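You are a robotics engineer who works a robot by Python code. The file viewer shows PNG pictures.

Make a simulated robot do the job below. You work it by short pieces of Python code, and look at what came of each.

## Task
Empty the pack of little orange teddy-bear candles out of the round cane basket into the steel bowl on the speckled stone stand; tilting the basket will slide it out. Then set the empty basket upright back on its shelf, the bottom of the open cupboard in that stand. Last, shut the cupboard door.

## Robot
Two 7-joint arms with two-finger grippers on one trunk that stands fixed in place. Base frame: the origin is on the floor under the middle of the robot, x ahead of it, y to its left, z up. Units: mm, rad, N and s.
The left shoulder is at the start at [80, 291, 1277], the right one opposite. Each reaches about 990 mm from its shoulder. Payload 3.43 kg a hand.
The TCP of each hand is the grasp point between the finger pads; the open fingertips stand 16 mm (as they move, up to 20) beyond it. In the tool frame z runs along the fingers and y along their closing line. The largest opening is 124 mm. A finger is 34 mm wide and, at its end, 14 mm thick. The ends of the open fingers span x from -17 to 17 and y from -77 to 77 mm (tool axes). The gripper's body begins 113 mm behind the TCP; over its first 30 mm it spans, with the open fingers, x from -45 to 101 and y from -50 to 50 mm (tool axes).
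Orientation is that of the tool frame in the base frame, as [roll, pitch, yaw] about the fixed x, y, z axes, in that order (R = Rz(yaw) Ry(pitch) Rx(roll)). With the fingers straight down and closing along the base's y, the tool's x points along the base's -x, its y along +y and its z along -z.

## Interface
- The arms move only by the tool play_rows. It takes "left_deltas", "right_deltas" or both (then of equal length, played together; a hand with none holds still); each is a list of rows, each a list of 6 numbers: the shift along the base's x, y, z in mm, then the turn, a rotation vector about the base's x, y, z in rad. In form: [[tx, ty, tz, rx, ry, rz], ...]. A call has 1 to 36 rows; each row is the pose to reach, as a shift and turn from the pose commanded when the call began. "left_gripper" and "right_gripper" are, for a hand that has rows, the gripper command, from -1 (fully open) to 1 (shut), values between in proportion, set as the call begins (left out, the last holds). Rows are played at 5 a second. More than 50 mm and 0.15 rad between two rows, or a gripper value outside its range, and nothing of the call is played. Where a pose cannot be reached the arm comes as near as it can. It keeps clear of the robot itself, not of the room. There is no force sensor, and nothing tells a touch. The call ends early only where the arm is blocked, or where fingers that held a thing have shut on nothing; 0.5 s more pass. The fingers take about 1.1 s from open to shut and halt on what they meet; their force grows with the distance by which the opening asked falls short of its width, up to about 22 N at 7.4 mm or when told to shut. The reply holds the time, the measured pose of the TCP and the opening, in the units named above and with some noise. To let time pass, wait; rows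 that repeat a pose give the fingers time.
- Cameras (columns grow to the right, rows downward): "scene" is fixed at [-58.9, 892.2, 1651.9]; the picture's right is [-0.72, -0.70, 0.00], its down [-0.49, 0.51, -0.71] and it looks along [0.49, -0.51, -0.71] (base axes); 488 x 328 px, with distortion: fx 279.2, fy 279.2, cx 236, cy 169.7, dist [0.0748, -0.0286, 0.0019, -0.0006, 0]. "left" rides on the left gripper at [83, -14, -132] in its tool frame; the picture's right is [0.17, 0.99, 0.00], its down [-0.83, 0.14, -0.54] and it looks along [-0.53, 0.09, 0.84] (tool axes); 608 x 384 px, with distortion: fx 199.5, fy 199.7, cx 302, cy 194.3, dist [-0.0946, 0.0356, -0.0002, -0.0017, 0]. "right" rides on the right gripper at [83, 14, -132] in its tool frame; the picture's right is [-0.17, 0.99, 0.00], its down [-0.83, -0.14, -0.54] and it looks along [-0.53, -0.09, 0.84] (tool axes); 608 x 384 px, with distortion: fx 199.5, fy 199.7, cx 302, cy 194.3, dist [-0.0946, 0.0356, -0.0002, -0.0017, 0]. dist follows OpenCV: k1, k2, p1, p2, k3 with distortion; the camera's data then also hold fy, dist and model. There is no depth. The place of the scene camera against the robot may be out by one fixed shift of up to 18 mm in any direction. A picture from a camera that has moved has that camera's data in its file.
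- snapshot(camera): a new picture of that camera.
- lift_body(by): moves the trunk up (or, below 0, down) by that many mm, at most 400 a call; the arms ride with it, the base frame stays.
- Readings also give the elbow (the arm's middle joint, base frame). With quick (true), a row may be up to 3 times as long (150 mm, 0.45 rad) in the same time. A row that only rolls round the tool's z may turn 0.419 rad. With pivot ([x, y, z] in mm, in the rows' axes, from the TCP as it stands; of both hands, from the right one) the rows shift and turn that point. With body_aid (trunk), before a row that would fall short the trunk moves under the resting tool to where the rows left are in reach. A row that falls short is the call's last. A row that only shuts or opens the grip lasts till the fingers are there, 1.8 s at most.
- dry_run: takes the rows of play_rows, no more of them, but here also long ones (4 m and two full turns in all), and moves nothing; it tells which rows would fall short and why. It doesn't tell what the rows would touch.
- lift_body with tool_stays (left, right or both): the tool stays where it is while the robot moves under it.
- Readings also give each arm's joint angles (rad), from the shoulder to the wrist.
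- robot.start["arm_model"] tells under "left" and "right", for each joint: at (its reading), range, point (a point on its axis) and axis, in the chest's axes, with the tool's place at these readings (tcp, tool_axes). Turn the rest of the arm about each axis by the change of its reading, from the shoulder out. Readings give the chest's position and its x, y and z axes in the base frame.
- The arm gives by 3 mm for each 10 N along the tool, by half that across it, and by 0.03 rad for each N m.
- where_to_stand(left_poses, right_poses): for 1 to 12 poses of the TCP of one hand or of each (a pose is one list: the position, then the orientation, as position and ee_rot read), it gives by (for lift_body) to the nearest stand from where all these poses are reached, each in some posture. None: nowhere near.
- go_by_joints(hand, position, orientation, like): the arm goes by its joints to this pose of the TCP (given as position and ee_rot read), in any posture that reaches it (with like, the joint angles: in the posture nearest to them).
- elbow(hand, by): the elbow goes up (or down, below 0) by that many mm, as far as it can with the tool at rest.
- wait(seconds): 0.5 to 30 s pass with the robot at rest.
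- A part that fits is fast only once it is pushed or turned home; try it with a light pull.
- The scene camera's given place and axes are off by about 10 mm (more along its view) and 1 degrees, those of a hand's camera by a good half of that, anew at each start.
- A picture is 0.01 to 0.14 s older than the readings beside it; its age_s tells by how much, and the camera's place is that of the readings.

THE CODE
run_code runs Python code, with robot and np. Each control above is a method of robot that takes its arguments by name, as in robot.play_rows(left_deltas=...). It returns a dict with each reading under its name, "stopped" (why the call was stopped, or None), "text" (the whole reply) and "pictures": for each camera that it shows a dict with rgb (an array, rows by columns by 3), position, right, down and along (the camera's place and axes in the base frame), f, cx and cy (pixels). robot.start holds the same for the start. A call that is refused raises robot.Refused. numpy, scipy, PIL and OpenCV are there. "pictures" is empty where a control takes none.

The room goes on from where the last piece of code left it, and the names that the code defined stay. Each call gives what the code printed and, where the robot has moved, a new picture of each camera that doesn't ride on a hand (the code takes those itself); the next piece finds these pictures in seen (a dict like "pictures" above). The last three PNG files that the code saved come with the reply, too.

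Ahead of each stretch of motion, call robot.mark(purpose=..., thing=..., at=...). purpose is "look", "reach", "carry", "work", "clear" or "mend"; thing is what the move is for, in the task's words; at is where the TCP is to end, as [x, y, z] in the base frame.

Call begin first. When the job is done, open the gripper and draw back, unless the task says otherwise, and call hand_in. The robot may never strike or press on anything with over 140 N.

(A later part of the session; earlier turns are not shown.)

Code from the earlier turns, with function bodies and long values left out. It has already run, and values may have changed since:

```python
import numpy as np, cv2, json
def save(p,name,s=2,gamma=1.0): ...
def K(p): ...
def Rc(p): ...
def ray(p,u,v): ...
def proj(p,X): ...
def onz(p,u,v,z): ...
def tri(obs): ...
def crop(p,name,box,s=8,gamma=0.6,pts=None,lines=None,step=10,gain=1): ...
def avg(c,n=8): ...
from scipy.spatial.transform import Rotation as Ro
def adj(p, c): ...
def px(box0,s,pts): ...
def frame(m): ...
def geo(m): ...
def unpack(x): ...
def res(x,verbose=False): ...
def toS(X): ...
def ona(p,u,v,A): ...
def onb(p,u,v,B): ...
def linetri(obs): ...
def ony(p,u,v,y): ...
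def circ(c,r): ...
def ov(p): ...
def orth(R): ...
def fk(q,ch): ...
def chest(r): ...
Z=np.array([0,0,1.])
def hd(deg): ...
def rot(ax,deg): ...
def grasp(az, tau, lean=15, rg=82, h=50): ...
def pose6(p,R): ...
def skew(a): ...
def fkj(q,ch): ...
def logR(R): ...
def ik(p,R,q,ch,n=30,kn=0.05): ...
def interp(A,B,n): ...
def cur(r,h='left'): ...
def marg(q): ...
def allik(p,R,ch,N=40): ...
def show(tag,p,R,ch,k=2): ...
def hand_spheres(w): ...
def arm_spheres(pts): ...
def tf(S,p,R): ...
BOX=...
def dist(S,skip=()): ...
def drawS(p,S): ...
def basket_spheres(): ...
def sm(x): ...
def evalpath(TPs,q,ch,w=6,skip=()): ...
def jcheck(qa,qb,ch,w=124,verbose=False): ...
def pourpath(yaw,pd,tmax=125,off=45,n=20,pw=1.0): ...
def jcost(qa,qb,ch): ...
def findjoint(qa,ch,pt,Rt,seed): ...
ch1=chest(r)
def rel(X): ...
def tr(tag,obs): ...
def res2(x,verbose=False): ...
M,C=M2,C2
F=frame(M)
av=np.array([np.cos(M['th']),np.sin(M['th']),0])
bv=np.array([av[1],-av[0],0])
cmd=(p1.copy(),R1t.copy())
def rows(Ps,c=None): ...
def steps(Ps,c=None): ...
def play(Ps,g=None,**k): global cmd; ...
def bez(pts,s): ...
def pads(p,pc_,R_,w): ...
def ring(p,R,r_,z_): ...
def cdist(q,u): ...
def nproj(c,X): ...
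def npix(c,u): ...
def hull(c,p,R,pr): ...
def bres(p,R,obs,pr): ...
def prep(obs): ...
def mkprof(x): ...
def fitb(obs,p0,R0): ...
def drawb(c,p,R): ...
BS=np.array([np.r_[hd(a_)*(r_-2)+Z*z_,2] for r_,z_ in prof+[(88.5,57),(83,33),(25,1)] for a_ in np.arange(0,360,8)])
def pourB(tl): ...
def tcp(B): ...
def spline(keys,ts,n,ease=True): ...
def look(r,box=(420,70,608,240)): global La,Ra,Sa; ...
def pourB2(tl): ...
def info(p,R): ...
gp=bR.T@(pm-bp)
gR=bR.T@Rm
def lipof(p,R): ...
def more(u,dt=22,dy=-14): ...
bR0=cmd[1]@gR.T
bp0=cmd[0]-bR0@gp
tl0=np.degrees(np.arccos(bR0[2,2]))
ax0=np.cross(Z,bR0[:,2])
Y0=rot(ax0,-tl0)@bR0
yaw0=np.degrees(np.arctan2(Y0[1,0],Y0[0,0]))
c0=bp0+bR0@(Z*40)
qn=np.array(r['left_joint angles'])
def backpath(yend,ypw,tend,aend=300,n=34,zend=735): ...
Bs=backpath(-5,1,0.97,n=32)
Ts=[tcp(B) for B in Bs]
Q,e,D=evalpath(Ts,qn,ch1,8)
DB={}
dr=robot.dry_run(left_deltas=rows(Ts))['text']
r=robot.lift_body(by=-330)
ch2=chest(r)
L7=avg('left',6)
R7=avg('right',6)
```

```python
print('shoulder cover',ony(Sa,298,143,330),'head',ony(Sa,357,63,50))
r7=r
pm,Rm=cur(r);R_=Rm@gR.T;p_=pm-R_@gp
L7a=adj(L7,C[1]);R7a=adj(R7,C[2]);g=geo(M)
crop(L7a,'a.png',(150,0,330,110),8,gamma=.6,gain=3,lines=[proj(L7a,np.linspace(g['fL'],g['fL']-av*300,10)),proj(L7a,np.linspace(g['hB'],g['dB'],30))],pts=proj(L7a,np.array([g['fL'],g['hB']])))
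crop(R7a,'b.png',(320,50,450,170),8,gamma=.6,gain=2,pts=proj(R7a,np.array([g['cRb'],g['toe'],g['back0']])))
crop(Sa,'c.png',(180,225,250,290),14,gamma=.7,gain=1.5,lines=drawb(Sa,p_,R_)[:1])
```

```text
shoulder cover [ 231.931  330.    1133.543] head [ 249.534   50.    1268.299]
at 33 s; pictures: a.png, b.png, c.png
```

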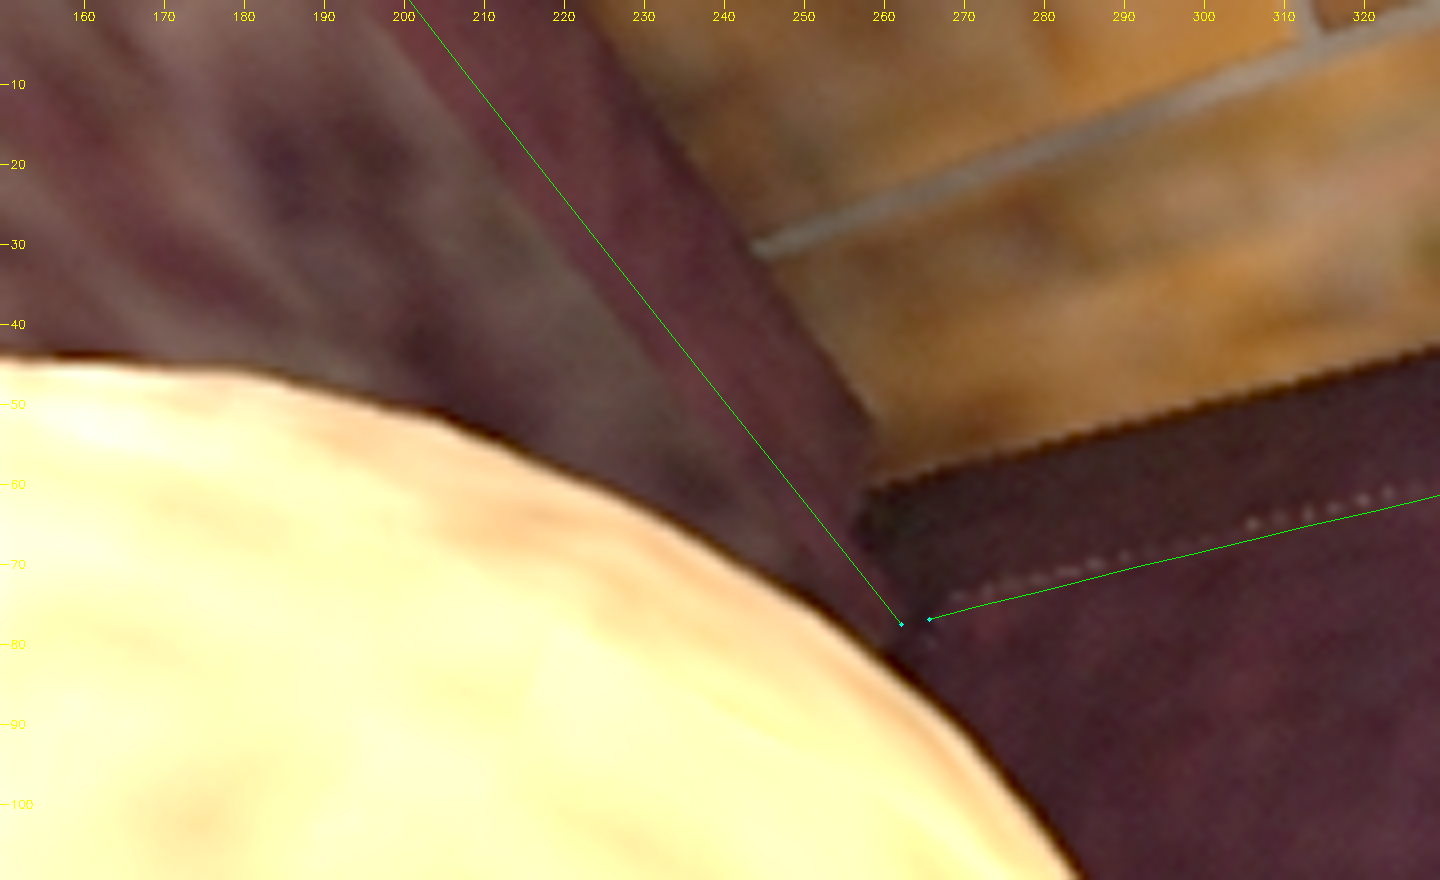

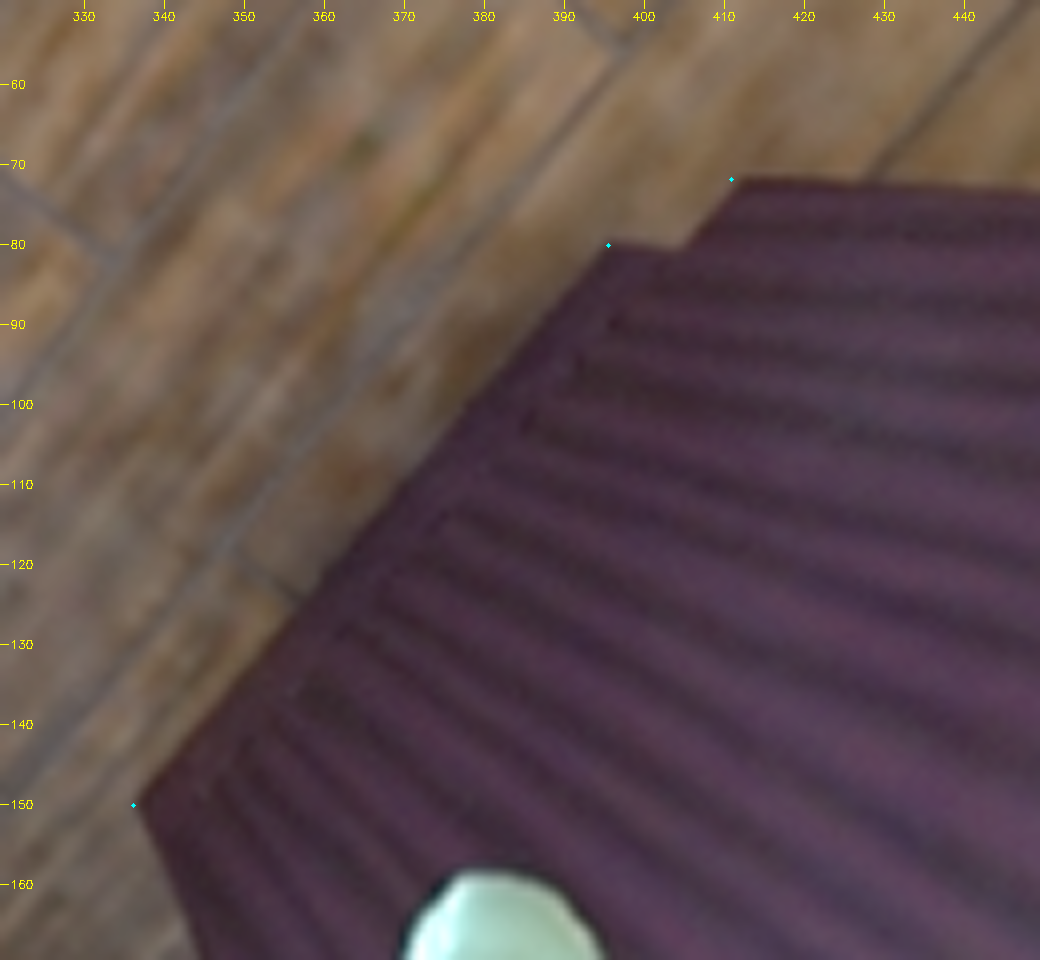

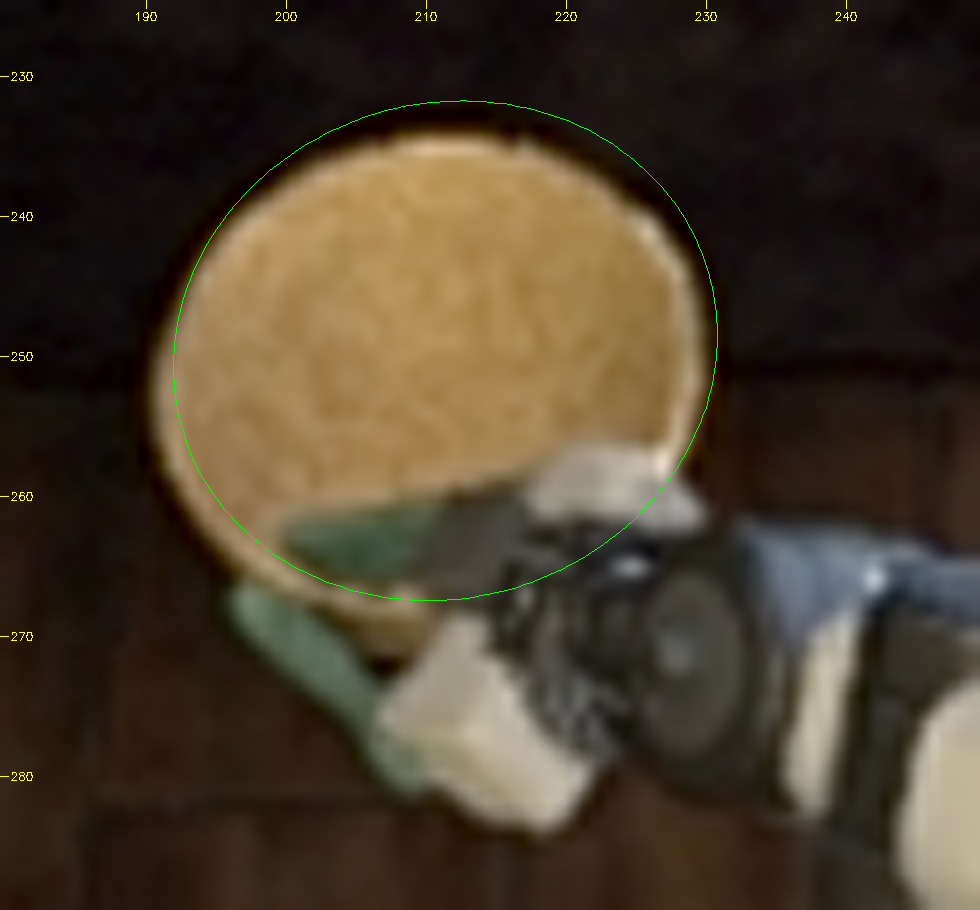

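```python
r=robot.lift_body(by=-190);print(r['text']);r8=r
ch3=chest(r);print('pitch',np.degrees(np.arcsin(ch3[1][0,2])))
L8=avg('left',8);R8=avg('right',6);S8=avg('scene',4);L8a=adj(L8,C[1]);R8a=adj(R8,C[2]);S8a=adj(S8,C[0])
crop(L8a,'a.png',(0,0,608,384),2.5,gamma=.55,gain=1.5,step=50,lines=[proj(L8a,np.linspace(g['fL'],g['fL']-av*300,10)+Z*11),proj(L8a,np.linspace(g['hB'],g['dB'],30)[:22])])
crop(R8a,'b.png',(320,50,450,170),8,gamma=.6,gain=2,pts=proj(R8a,np.array([g['cRb'],g['toe'],g['back0']])))
crop(S8a,'c.png',(100,0,488,328),3.6,gamma=0.6,gain=1.2,step=20)
```

```text
clock: 36.1
left_position: [449.0, 571.9, 230.4]
left_ee_rot: [-3.06, 0.837, -2.836]
left_width: 8.0
left_joint angles: [0.147, 0.555, 0.099, 1.604, -0.007, -0.164, 0.75]
left_elbow: [-8.3, 499.3, 614.9]
right_position: [395.4, -370.7, 839.0]
right_ee_rot: [-3.14, 0.001, 3.14]
right_width: 124.1
right_joint angles: [0.993, 2.34, 0.503, 2.471, -1.164, 0.939, 2.824]
right_elbow: [155.3, -557.1, 1169.2]
trunk travel left (down, up): [-53.0, 537.0]
chest position: [158.7, 0.8, 905.9]
chest axes: [[0.6793, -0.0001, -0.7338], [0.0, 1.0, -0.0001], [0.7338, 0.0, 0.6793]]
pitch 47.20867122340193
at 36 s; pictures: scene, a.png, b.png, c.png
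```

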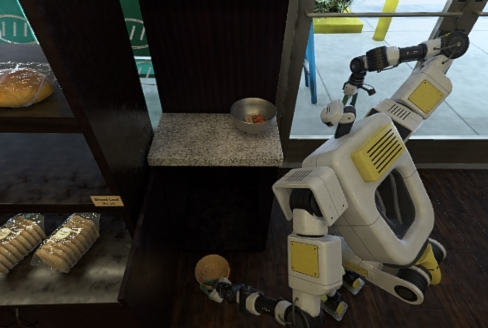

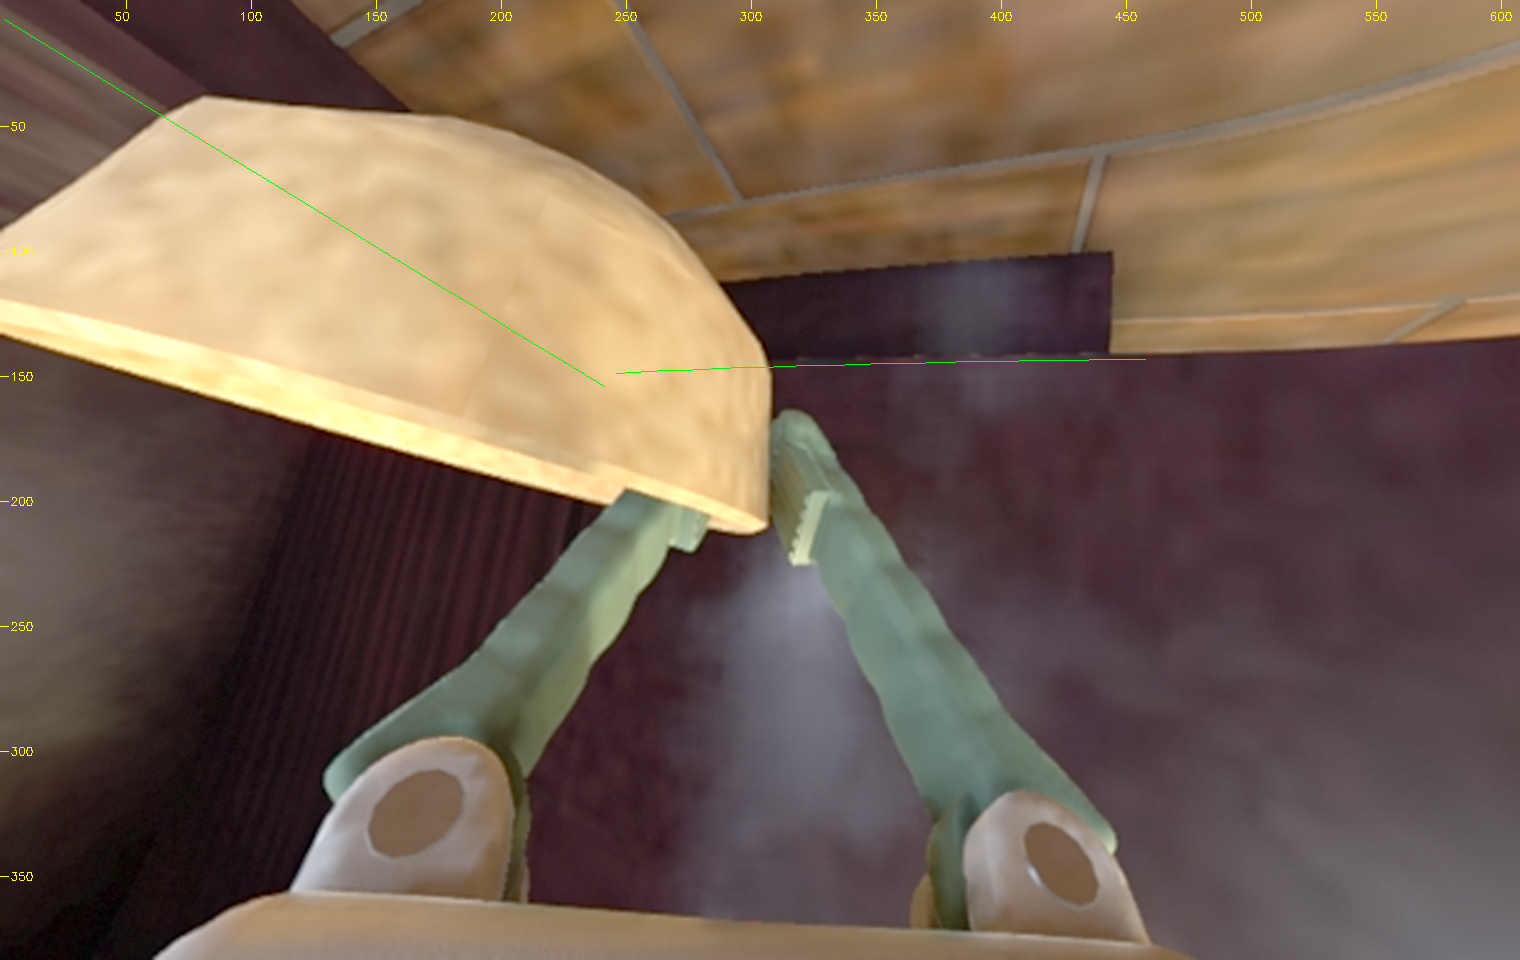

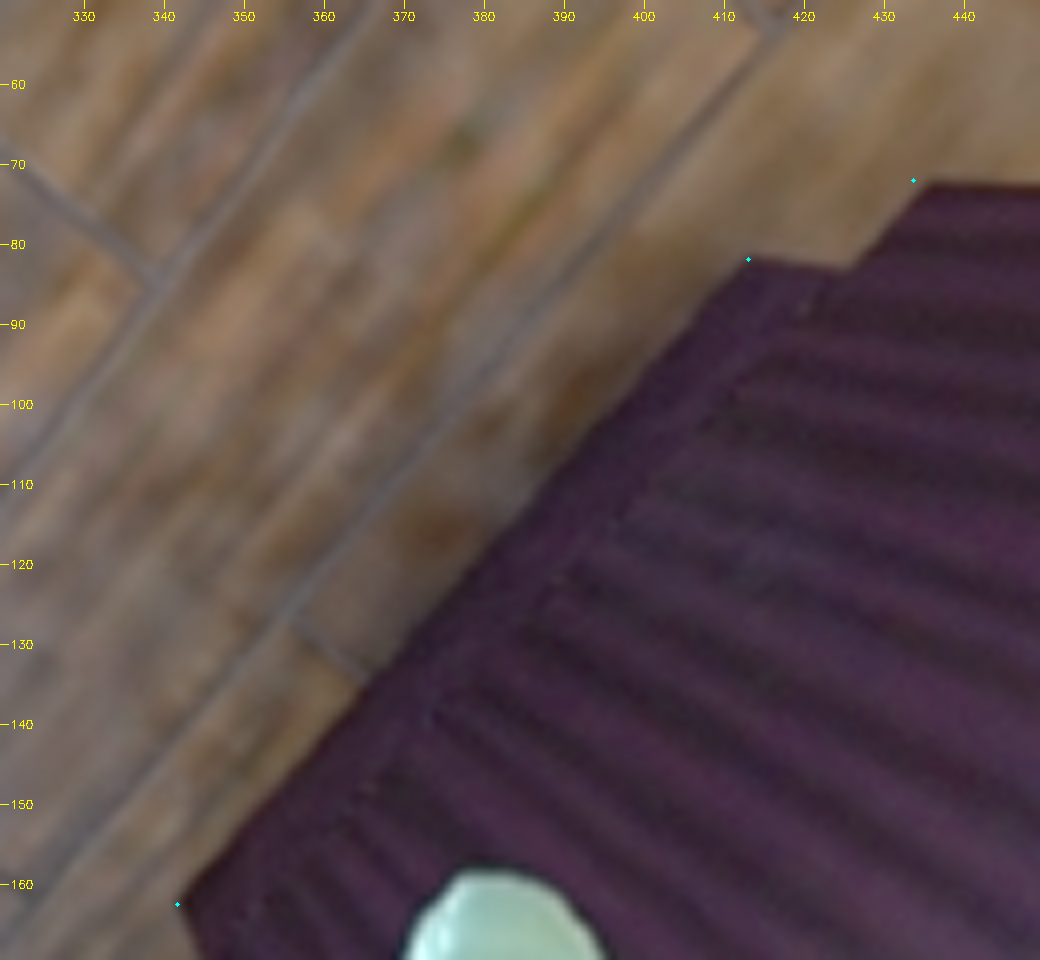

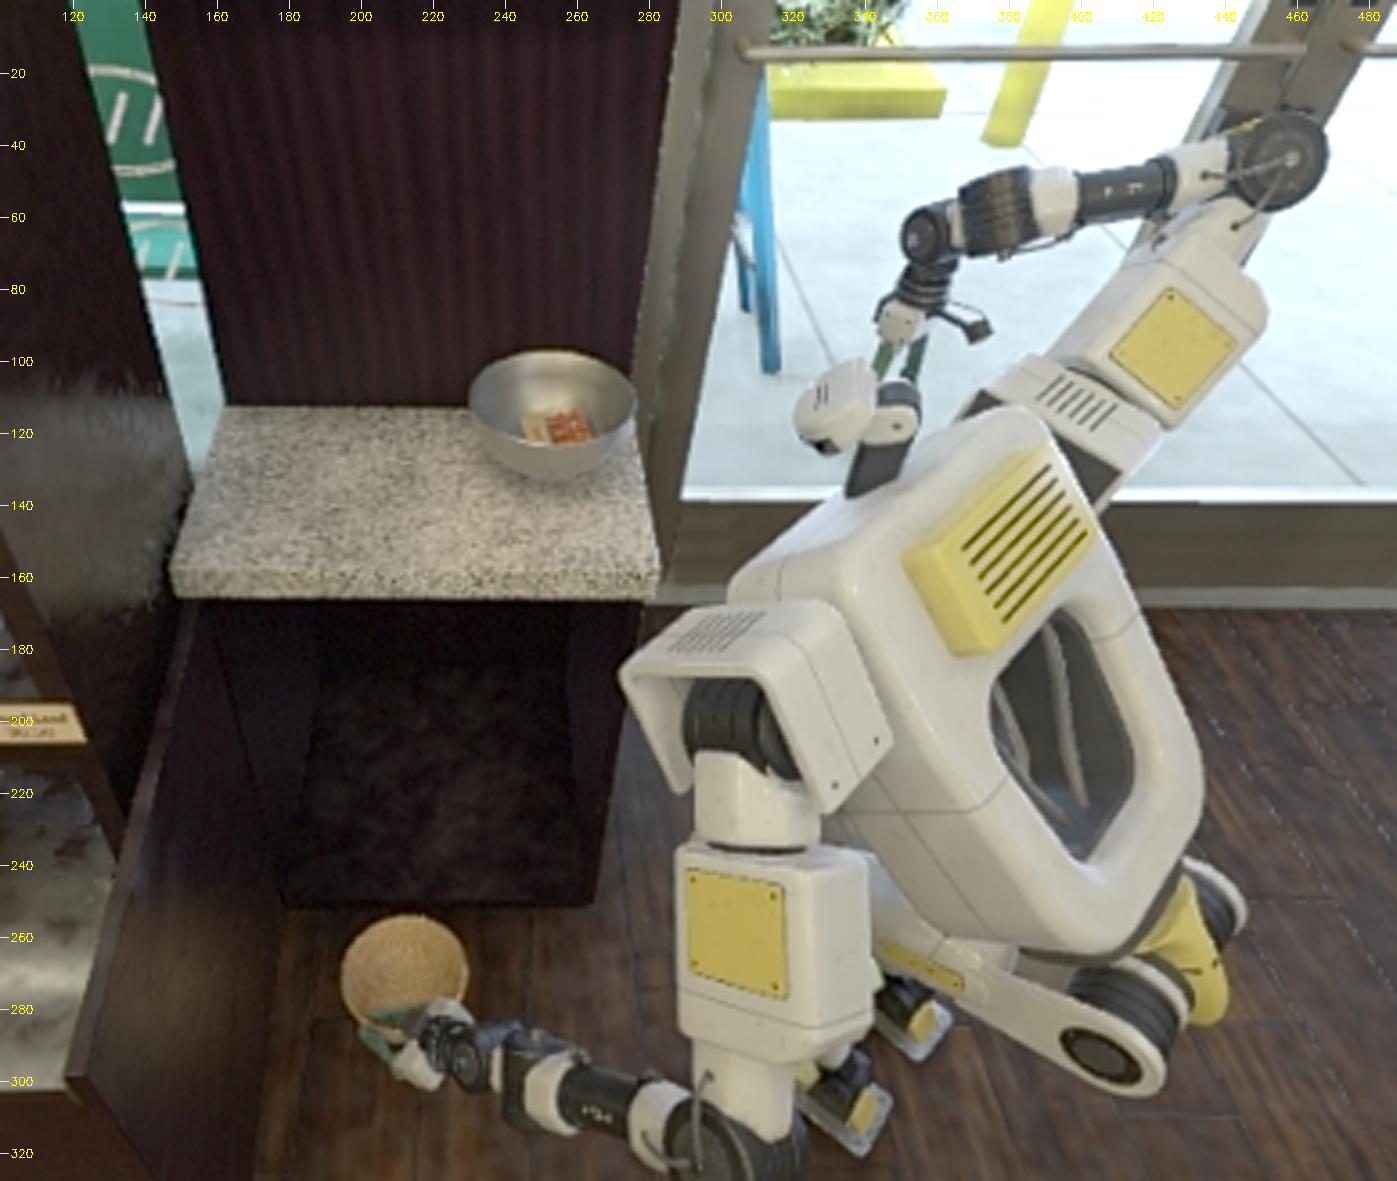

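```python
crop(L8a,'a.png',(0,0,180,100),8,gamma=.6,gain=3)
pm,Rm=cur(r8);R_=Rm@gR.T;p_=pm-R_@gp
sil8=px((0,0),2.4,[(3,218),(195,93),(430,112),(600,187),(730,332),(739,480),(700,510),(580,482),(400,440),(200,380),(3,322)])
rim8=px((0,0),2.4,[(3,287),(200,335),(450,400),(650,466)])
bp,bR=fitb([(L8a,'sil',sil8),(L8a,'rim',rim8),(S8a,'rim',px((100,0),3.6,[(341,975),(360,932),(410,913),(452,930),(469,970),(350,1010)]))],p_,R_)
print(toS(bp),bR[:,2],np.degrees(np.arccos(bR[2,2])),bR.T@(pm-bp))
crop(L8a,'b.png',(0,20,340,240),4.4,gamma=.9,lines=drawb(L8a,bp,bR),step=50)
e7=[(L7a,*u) for u in px((150,0),8,[(385,30),(520,200),(690,405),(790,540)])]
print(linetri(e7+[(L8a,2,3),(L8a,66,44)]))
print('floor check',tri([(L7a,314,5.5),(L8a,742/2.5,203/2.5)]))
```

```text
res 0.65 1.8
[ 303.104 -153.152  168.299] [ 0.037 -0.03   0.999] 2.720503823434469 [-32.19   76.759  58.843]
[ 36.337 111.865]
floor check (array([626.7, 581.5, -11.3]), [0.3, 0.3])
at 36 s; pictures: a.png, b.png
```

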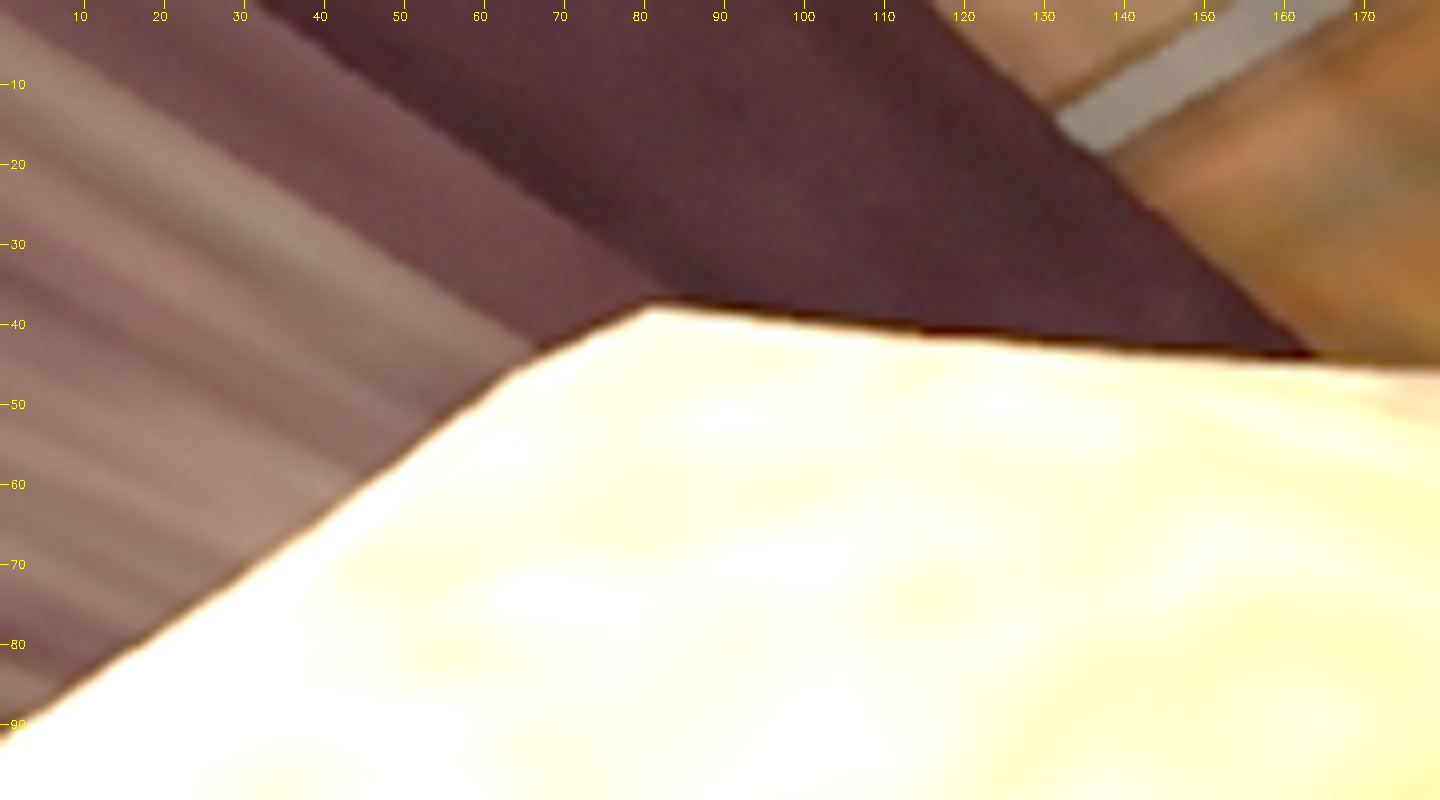

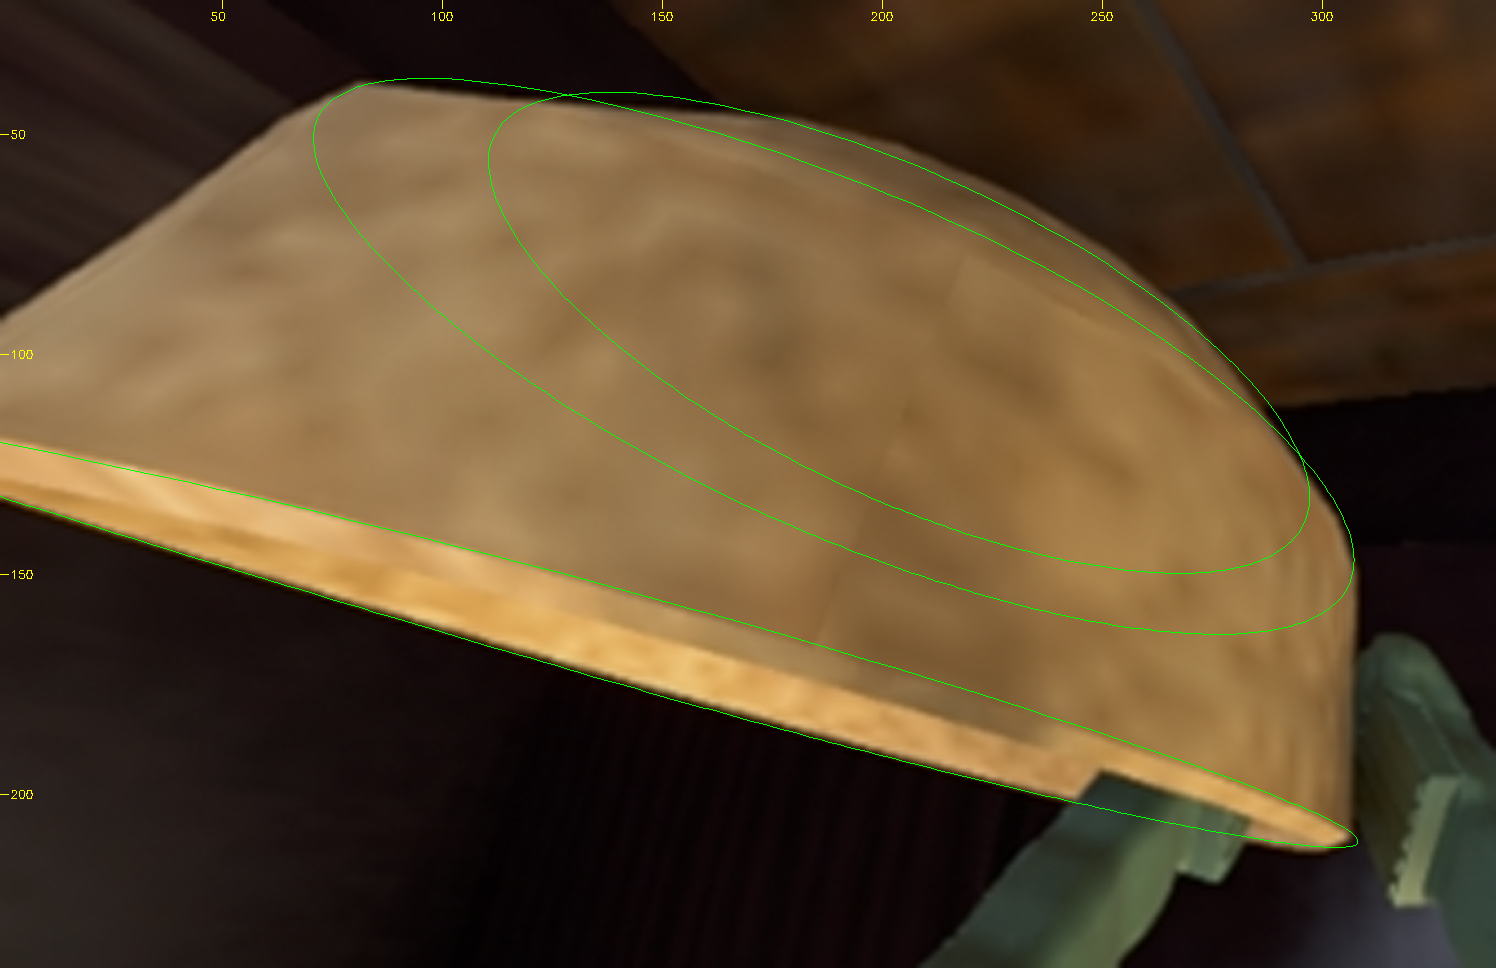

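```python
gp=bR.T@(pm-bp);gR=bR.T@Rm
cmd=(pm.copy(),Rm.copy())
BOX['floor']=((6,29,0),(537,560,117))
q8=np.array(r8['left_joint angles'])
def inpath(a_,b_,yw,zf,n=16):
    w=logR(rot(Z,yw)@bR.T);out=[]
    for u in np.linspace(0,1,n+1)[1:]:
        s=0.3*u+0.7*sm(u)
        out.append((bez([bp,F(300,0,178),F(a_,b_-15,180),F(a_,b_,zf)],s),Ro.from_rotvec(w*sm(s*1.2)).as_matrix()@bR))
    return out
for a_,b_,yw in ((280,220,-15),(280,220,-25),(290,240,-25),(280,200,-25)):
    Bs=inpath(a_,b_,yw,112);Ts=[tcp(B) for B in Bs];Q,e,D=evalpath(Ts,q8,ch3,8)
    print(a_,b_,yw,round(e),{k:round(v) for k,v in D.items() if v<200},Q[-1],steps(Ts),robot.dry_run(left_deltas=rows(Ts))['text'])
```

```text
280 220 -15 0 {'slab': 168, 'wallR': 87, 'wallL': 180, 'floor': 51, 'door': 161} [ 0.871  0.184 -0.325  1.115  0.114 -0.278  0.437] (np.float64(39.6), np.float64(0.027)) every row is in reach
280 220 -25 0 {'slab': 167, 'side': 191, 'bread': 191, 'wallR': 130, 'wallL': 161, 'floor': 51, 'door': 142} [ 0.933  0.259 -0.343  1.051 -0.076 -0.205  0.441] (np.float64(40.9), np.float64(0.053)) every row is in reach
290 240 -25 0 {'slab': 160, 'side': 182, 'bread': 182, 'wallR': 122, 'wallL': 152, 'floor': 51, 'door': 135} [ 0.994  0.236 -0.355  0.975 -0.078 -0.194  0.437] (np.float64(43.3), np.float64(0.053)) every row is in reach
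280 200 -25 0 {'slab': 172, 'side': 191, 'bread': 191, 'wallR': 142, 'wallL': 161, 'floor': 51, 'door': 142} [ 0.894  0.287 -0.329  1.091 -0.089 -0.2    0.451] (np.float64(38.6), np.float64(0.053)) every row is in reach
at 36 s; pictures: scene
```

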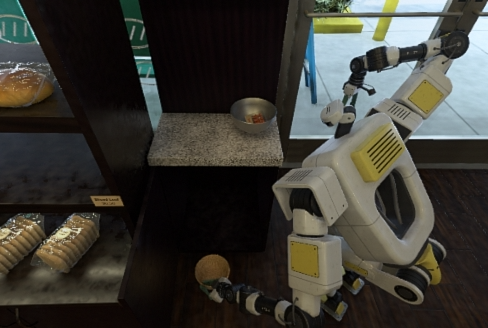

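```python
Bs=inpath(280,220,-23,128);Ts=[tcp(B) for B in Bs]
robot.mark(purpose='carry',thing='empty basket to the bottom of the cupboard',at=[float(v) for v in (Ts[-1][0]-Z*13).round()])
r=play(Ts);r9=r
L9=avg('left',8);S9=avg('scene',6);L9a=adj(L9,C[1]);S9a=adj(S9,C[0])
def fl_lines(c,zf): return [proj(c,np.linspace(F(518,200,zf),F(518,541,zf),20)),proj(c,np.linspace(F(518,29,zf),F(518,200,zf),20)),proj(c,np.linspace(F(518,29,zf),F(230,29,zf),20))]
crop(L9a,'a.png',(0,0,608,384),2.5,gamma=.55,gain=1.5,step=50,lines=fl_lines(L9a,117))
crop(S9a,'c.png',(150,150,320,290),7,gamma=0.6,gain=2,step=20)
```

```text
clock: 39.6
left_position: [720.6, 298.1, 185.5]
left_ee_rot: [-2.999, 0.861, -3.106]
left_width: 8.0
left_joint angles: [0.894, 0.251, -0.305, 1.145, -0.061, -0.276, 0.431]
left_elbow: [230.3, 374.9, 519.9]
right_position: [396.3, -371.1, 836.6]
right_ee_rot: [-3.14, 0.0, 3.14]
right_width: 124.1
right_joint angles: [0.99, 2.34, 0.501, 2.471, -1.162, 0.937, 2.826]
right_elbow: [152.2, -555.6, 1171.8]
left joints allow a turn about the tool's z of: [5.061, -1.745]
trunk travel left (down, up): [-53.0, 537.0]
chest position: [159.1, 0.7, 905.9]
chest axes: [[0.679, 0.0, -0.7342], [0.0, 1.0, 0.0], [0.7342, 0.0, 0.679]]
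err [ 0.7  0.8 -1.3] [ 0.     0.001 -0.001] stopped None
at 40 s; pictures: scene, a.png, c.png
```

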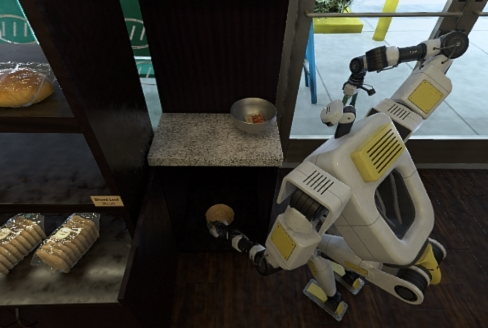

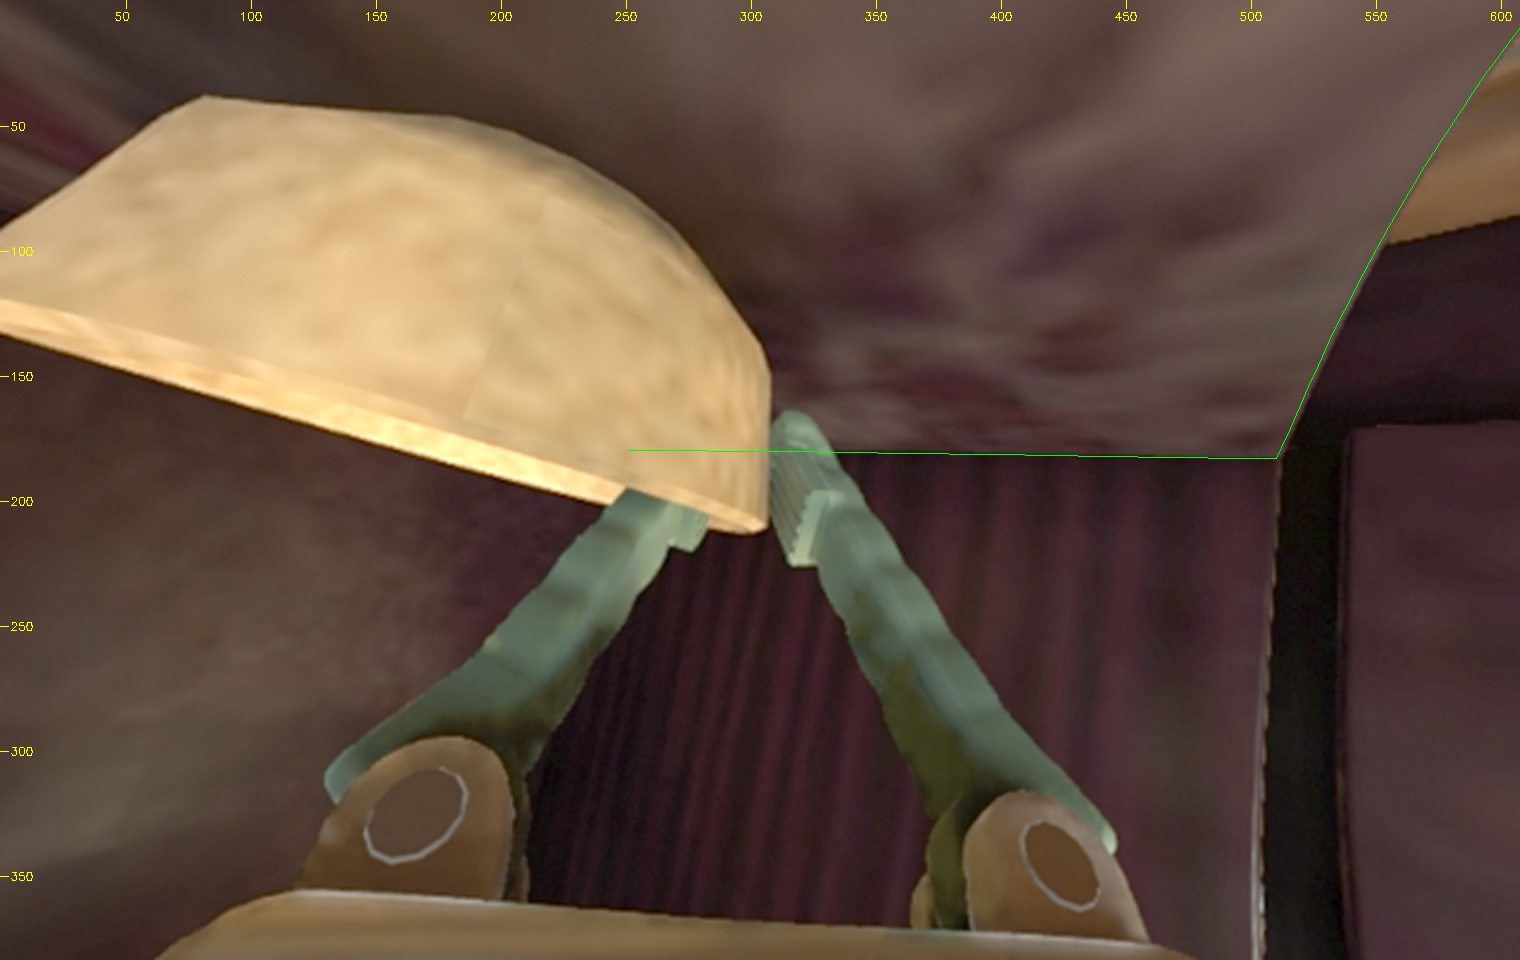

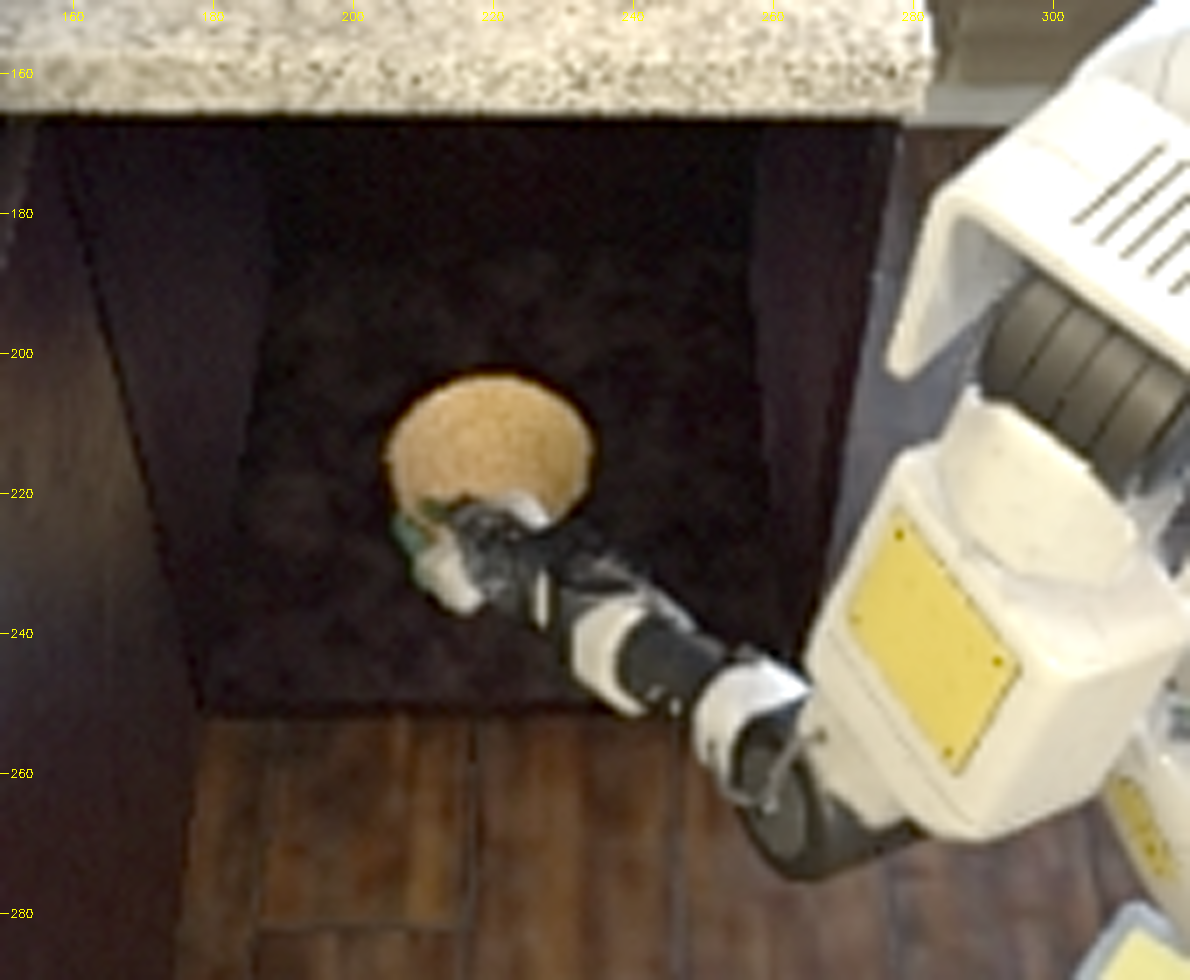

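```python
r=play([(cmd[0]-Z*11.5*s,cmd[1]) for s in (0.4,0.8,1)])
L10=avg('left',6);L10a=adj(L10,C[1])
def edge(p,u):
    col=p['rgb'][100:220,u-1:u+2,0].mean(1);dd=np.diff(col);i=np.argmin(dd);w=-dd[i-1:i+2];return 100+i+(w[2]-w[0])/w.sum()
print([(round(edge(L9,u),1),round(edge(L10,u),1)) for u in (10,60,120,200)])
crop(L10a,'a.png',(0,0,608,384),2.2,gamma=.55,gain=1.5,step=50,lines=fl_lines(L10a,117))
```

```text
clock: 40.4
left_position: [721.2, 298.1, 177.3]
left_ee_rot: [-2.997, 0.859, -3.105]
left_width: 8.0
left_joint angles: [0.908, 0.241, -0.309, 1.096, -0.056, -0.244, 0.426]
left_elbow: [234.9, 374.7, 518.4]
right_position: [396.3, -371.1, 836.5]
right_ee_rot: [-3.14, 0.0, 3.14]
right_width: 124.1
right_joint angles: [0.99, 2.34, 0.501, 2.471, -1.162, 0.937, 2.826]
right_elbow: [152.2, -555.6, 1171.8]
left joints allow a turn about the tool's z of: [5.236, -1.745]
trunk travel left (down, up): [-53.0, 537.0]
chest position: [159.1, 0.7, 905.9]
chest axes: [[0.6789, 0.0, -0.7342], [0.0, 1.0, 0.0], [0.7342, 0.0, 0.6789]]
err [1.3 0.8 2. ] [-0.001  0.003 -0.002] stopped None
[(np.float64(134.9), np.float64(134.9)), (np.float64(149.9), np.float64(149.9)), (np.float64(167.1), np.float64(167.1)), (np.float64(189.8), np.float64(189.8))]
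at 40 s; pictures: scene, a.png
```

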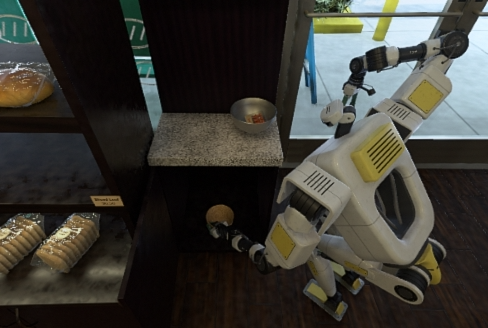

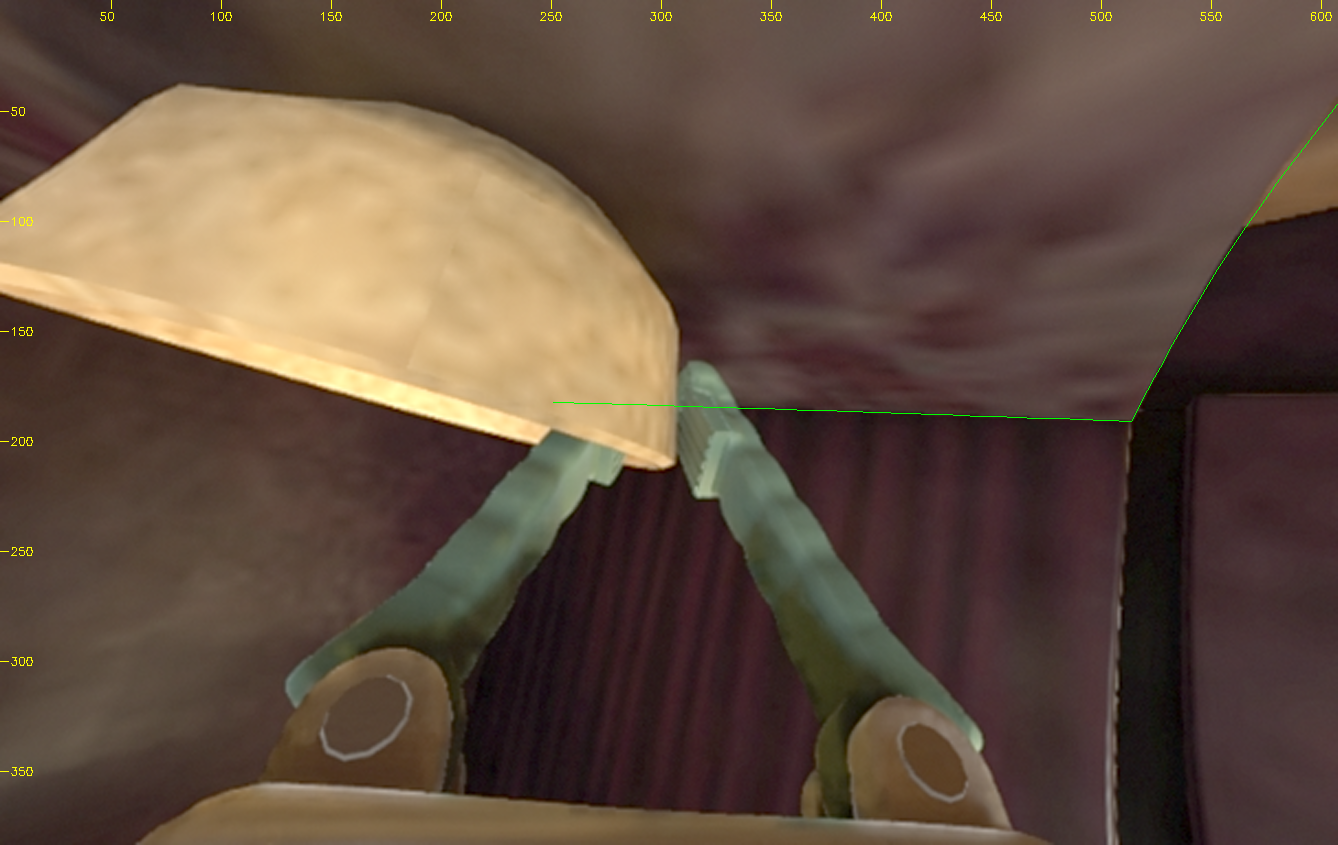

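```python
r=play([(cmd[0]-Z*4*s,cmd[1]) for s in (0.6,1)])
L11=avg('left',6)
print([(round(edge(L9,u),1),round(edge(L11,u),1)) for u in (10,60,120,200)])
```

```text
clock: 41.1
left_position: [720.5, 297.3, 173.6]
left_ee_rot: [-2.994, 0.867, -3.102]
left_width: 8.0
left_joint angles: [0.911, 0.237, -0.311, 1.08, -0.054, -0.225, 0.424]
left_elbow: [237.2, 369.5, 514.2]
right_position: [396.1, -371.2, 836.6]
right_ee_rot: [-3.14, 0.0, 3.14]
right_width: 124.1
right_joint angles: [0.99, 2.34, 0.501, 2.471, -1.162, 0.937, 2.826]
right_elbow: [152.2, -555.6, 1171.8]
left joints allow a turn about the tool's z of: [5.236, -1.745]
trunk travel left (down, up): [-53.0, 537.0]
chest position: [158.8, 0.7, 906.0]
chest axes: [[0.6792, 0.0, -0.734], [0.0, 1.0, 0.0001], [0.734, 0.0, 0.6792]]
err [ 0.6 -0.   2.3] [-0.003 -0.005 -0.001] stopped None
[(np.float64(134.9), np.float64(138.8)), (np.float64(149.9), np.float64(153.2)), (np.float64(167.1), np.float64(170.2)), (np.float64(189.8), np.float64(191.9))]
at 41 s; pictures: scene
```

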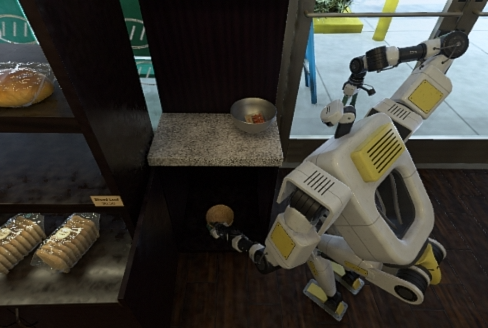

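```python
r11=r
HG=F(540,9,0)   # hinge at the door's outer face
def doorax(ph):  # ph: opening angle, deg
    e=-av*np.cos(np.radians(ph))-bv*np.sin(np.radians(ph));n=bv*np.cos(np.radians(ph))-av*np.sin(np.radians(ph));return e,n
TIP=np.array([[x,y,z] for x in (-16,16) for y,z in ((-9,19),(9,19),(-15,12),(15,12))],float)
def doorpose(ph,rad=400,zt=785,t0=4,t1=48,yw0=0,yw1=0,extra=0,side=0):
    e,n=doorax(ph);c=np.clip((88-ph)/88,0,1)
    x=hd(225+yw0+(yw1-yw0)*c);R=np.c_[x,np.cross(-Z,x),-Z]
    R=rot(np.cross(-Z,n),t0+(t1-t0)*np.sin(c*np.pi/2))@rot(np.cross(-Z,-e),side*c)@R
    tips=TIP@R.T;sup=(tips@n).max()
    return HG+e*rad+Z*zt+n*(extra-sup),R
HS0=hand_spheres(0)
def doordist(S,ph):
    e,n=doorax(ph);X=S[:,:3]-HG;X=np.c_[X@e,X@n,X[:,2]];dd=np.maximum(np.array([0,0,102])-X,X-np.array([532,19,832]));return float((np.linalg.norm(np.maximum(dd,0),axis=1)-S[:,3]).min())
chA=(np.array([56,0,1310.]),rot([0,1,0],26.5));chB=(np.array([20,0,1400.]),rot([0,1,0],16))
for nm,ch in (('1310',chA),('1400',chB)):
  for yw1,side,t1 in ((0,0,48),(0,20,48),(-30,20,48),(30,20,48),(0,30,55)):
    phs=np.linspace(90,0,16);Ts=[doorpose(ph,yw1=yw1,side=side,t1=t1) for ph in phs]
    qs,e,_=ik(*Ts[0],[.7,.8,.2,1.3,0,-1.1,.8],ch)
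    Q,e,D=evalpath(Ts,qs,ch,0,skip=('door',))
    dd=min(doordist(np.r_[tf(HS0[HS0[:,2]<-30],*T),arm_spheres(fkj(q,ch)[2])],ph) for T,q,ph in zip(Ts,Q,phs))
    print(nm,yw1,side,t1,'e %.0f m %.2f trav %.1f j6 %.2f'%(e,min(marg(q) for q in Q),np.abs(np.diff(Q,axis=0)).sum(),Q[:,5].min()),'door %.0f'%dd,{k:round(v) for k,v in D.items() if v<100},Q[0].round(2),Q[-1].round(2))
```

```text
1310 0 0 48 e 1944 m 0.02 trav 24.9 j6 -1.33 door -1 {'slab': 26, 'side': -42} [ 1.37  0.83  0.51  0.11 -0.01 -1.33 -0.13] [ 2.    0.75  2.55  1.76 -1.45  1.99 -0.34]
1310 0 20 48 e 2020 m 0.02 trav 41.3 j6 -1.33 door -1 {'slab': 24, 'side': 33, 'wallR': 83} [ 1.37  0.83  0.51  0.11 -0.01 -1.33 -0.13] [ 1.88  0.34  2.55  2.18  1.45 -0.9   2.53]
1310 -30 20 48 e 2005 m 0.02 trav 35.9 j6 -1.33 door -1 {'slab': 22, 'side': 48, 'wallR': 83} [ 1.37  0.83  0.51  0.11 -0.01 -1.33 -0.13] [-1.13 -0.38 -2.55  0.05  1.45  0.1   2.98]
1310 30 20 48 e 1953 m 0.02 trav 27.9 j6 -1.33 door -1 {'slab': 30, 'side': -10, 'wallR': 78} [ 1.37  0.83  0.51  0.11 -0.01 -1.33 -0.13] [ 2.95  2.26  2.55  2.25  0.09 -0.66  2.45]
1310 0 30 55 e 1977 m 0.02 trav 35.3 j6 -1.33 door -1 {'slab': 28, 'side': 48, 'wallR': 72} [ 1.37  0.83  0.51  0.11 -0.01 -1.33 -0.13] [-1.13 -0.38 -2.55  0.05  1.45  0.11  2.98]
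1400 0 0 48 e 225 m 0.02 trav 5.7 j6 -1.99 door -1 {'slab': 26, 'side': 48} [ 0.91  0.71  0.69  0.35 -0.01 -1.33 -0.08] [ 0.96 -0.38  1.72  1.74 -0.03 -1.69 -0.7 ]
1400 0 20 48 e 113 m 0.02 trav 7.9 j6 -1.99 door -1 {'slab': 24, 'side': 48, 'wallR': 83} [ 0.91  0.71  0.69  0.35 -0.01 -1.33 -0.08] [ 1.4  -0.38  2.55  1.79 -0.22 -1.46 -1.18]
1400 -30 20 48 e 113 m 0.02 trav 8.3 j6 -1.99 door -1 {'slab': 22, 'side': 48, 'wallR': 83} [ 0.91  0.71  0.69  0.35 -0.01 -1.33 -0.08] [ 1.38 -0.38  2.55  1.78 -0.47 -1.46 -1.47]
1400 30 20 48 e 113 m 0.02 trav 7.6 j6 -1.99 door -1 {'slab': 30, 'side': 48, 'wallR': 78} [ 0.91  0.71  0.69  0.35 -0.01 -1.33 -0.08] [ 1.41 -0.38  2.5   1.79  0.09 -1.47 -0.91]
1400 0 30 55 e 113 m 0.02 trav 9.8 j6 -1.99 door -1 {'slab': 28, 'side': 48, 'wallR': 72} [ 0.91  0.71  0.69  0.35 -0.01 -1.33 -0.08] [ 1.42 -0.21  2.55  1.69  0.8  -1.59 -2.33]
at 41 s; pictures: none, as the robot has not moved
```

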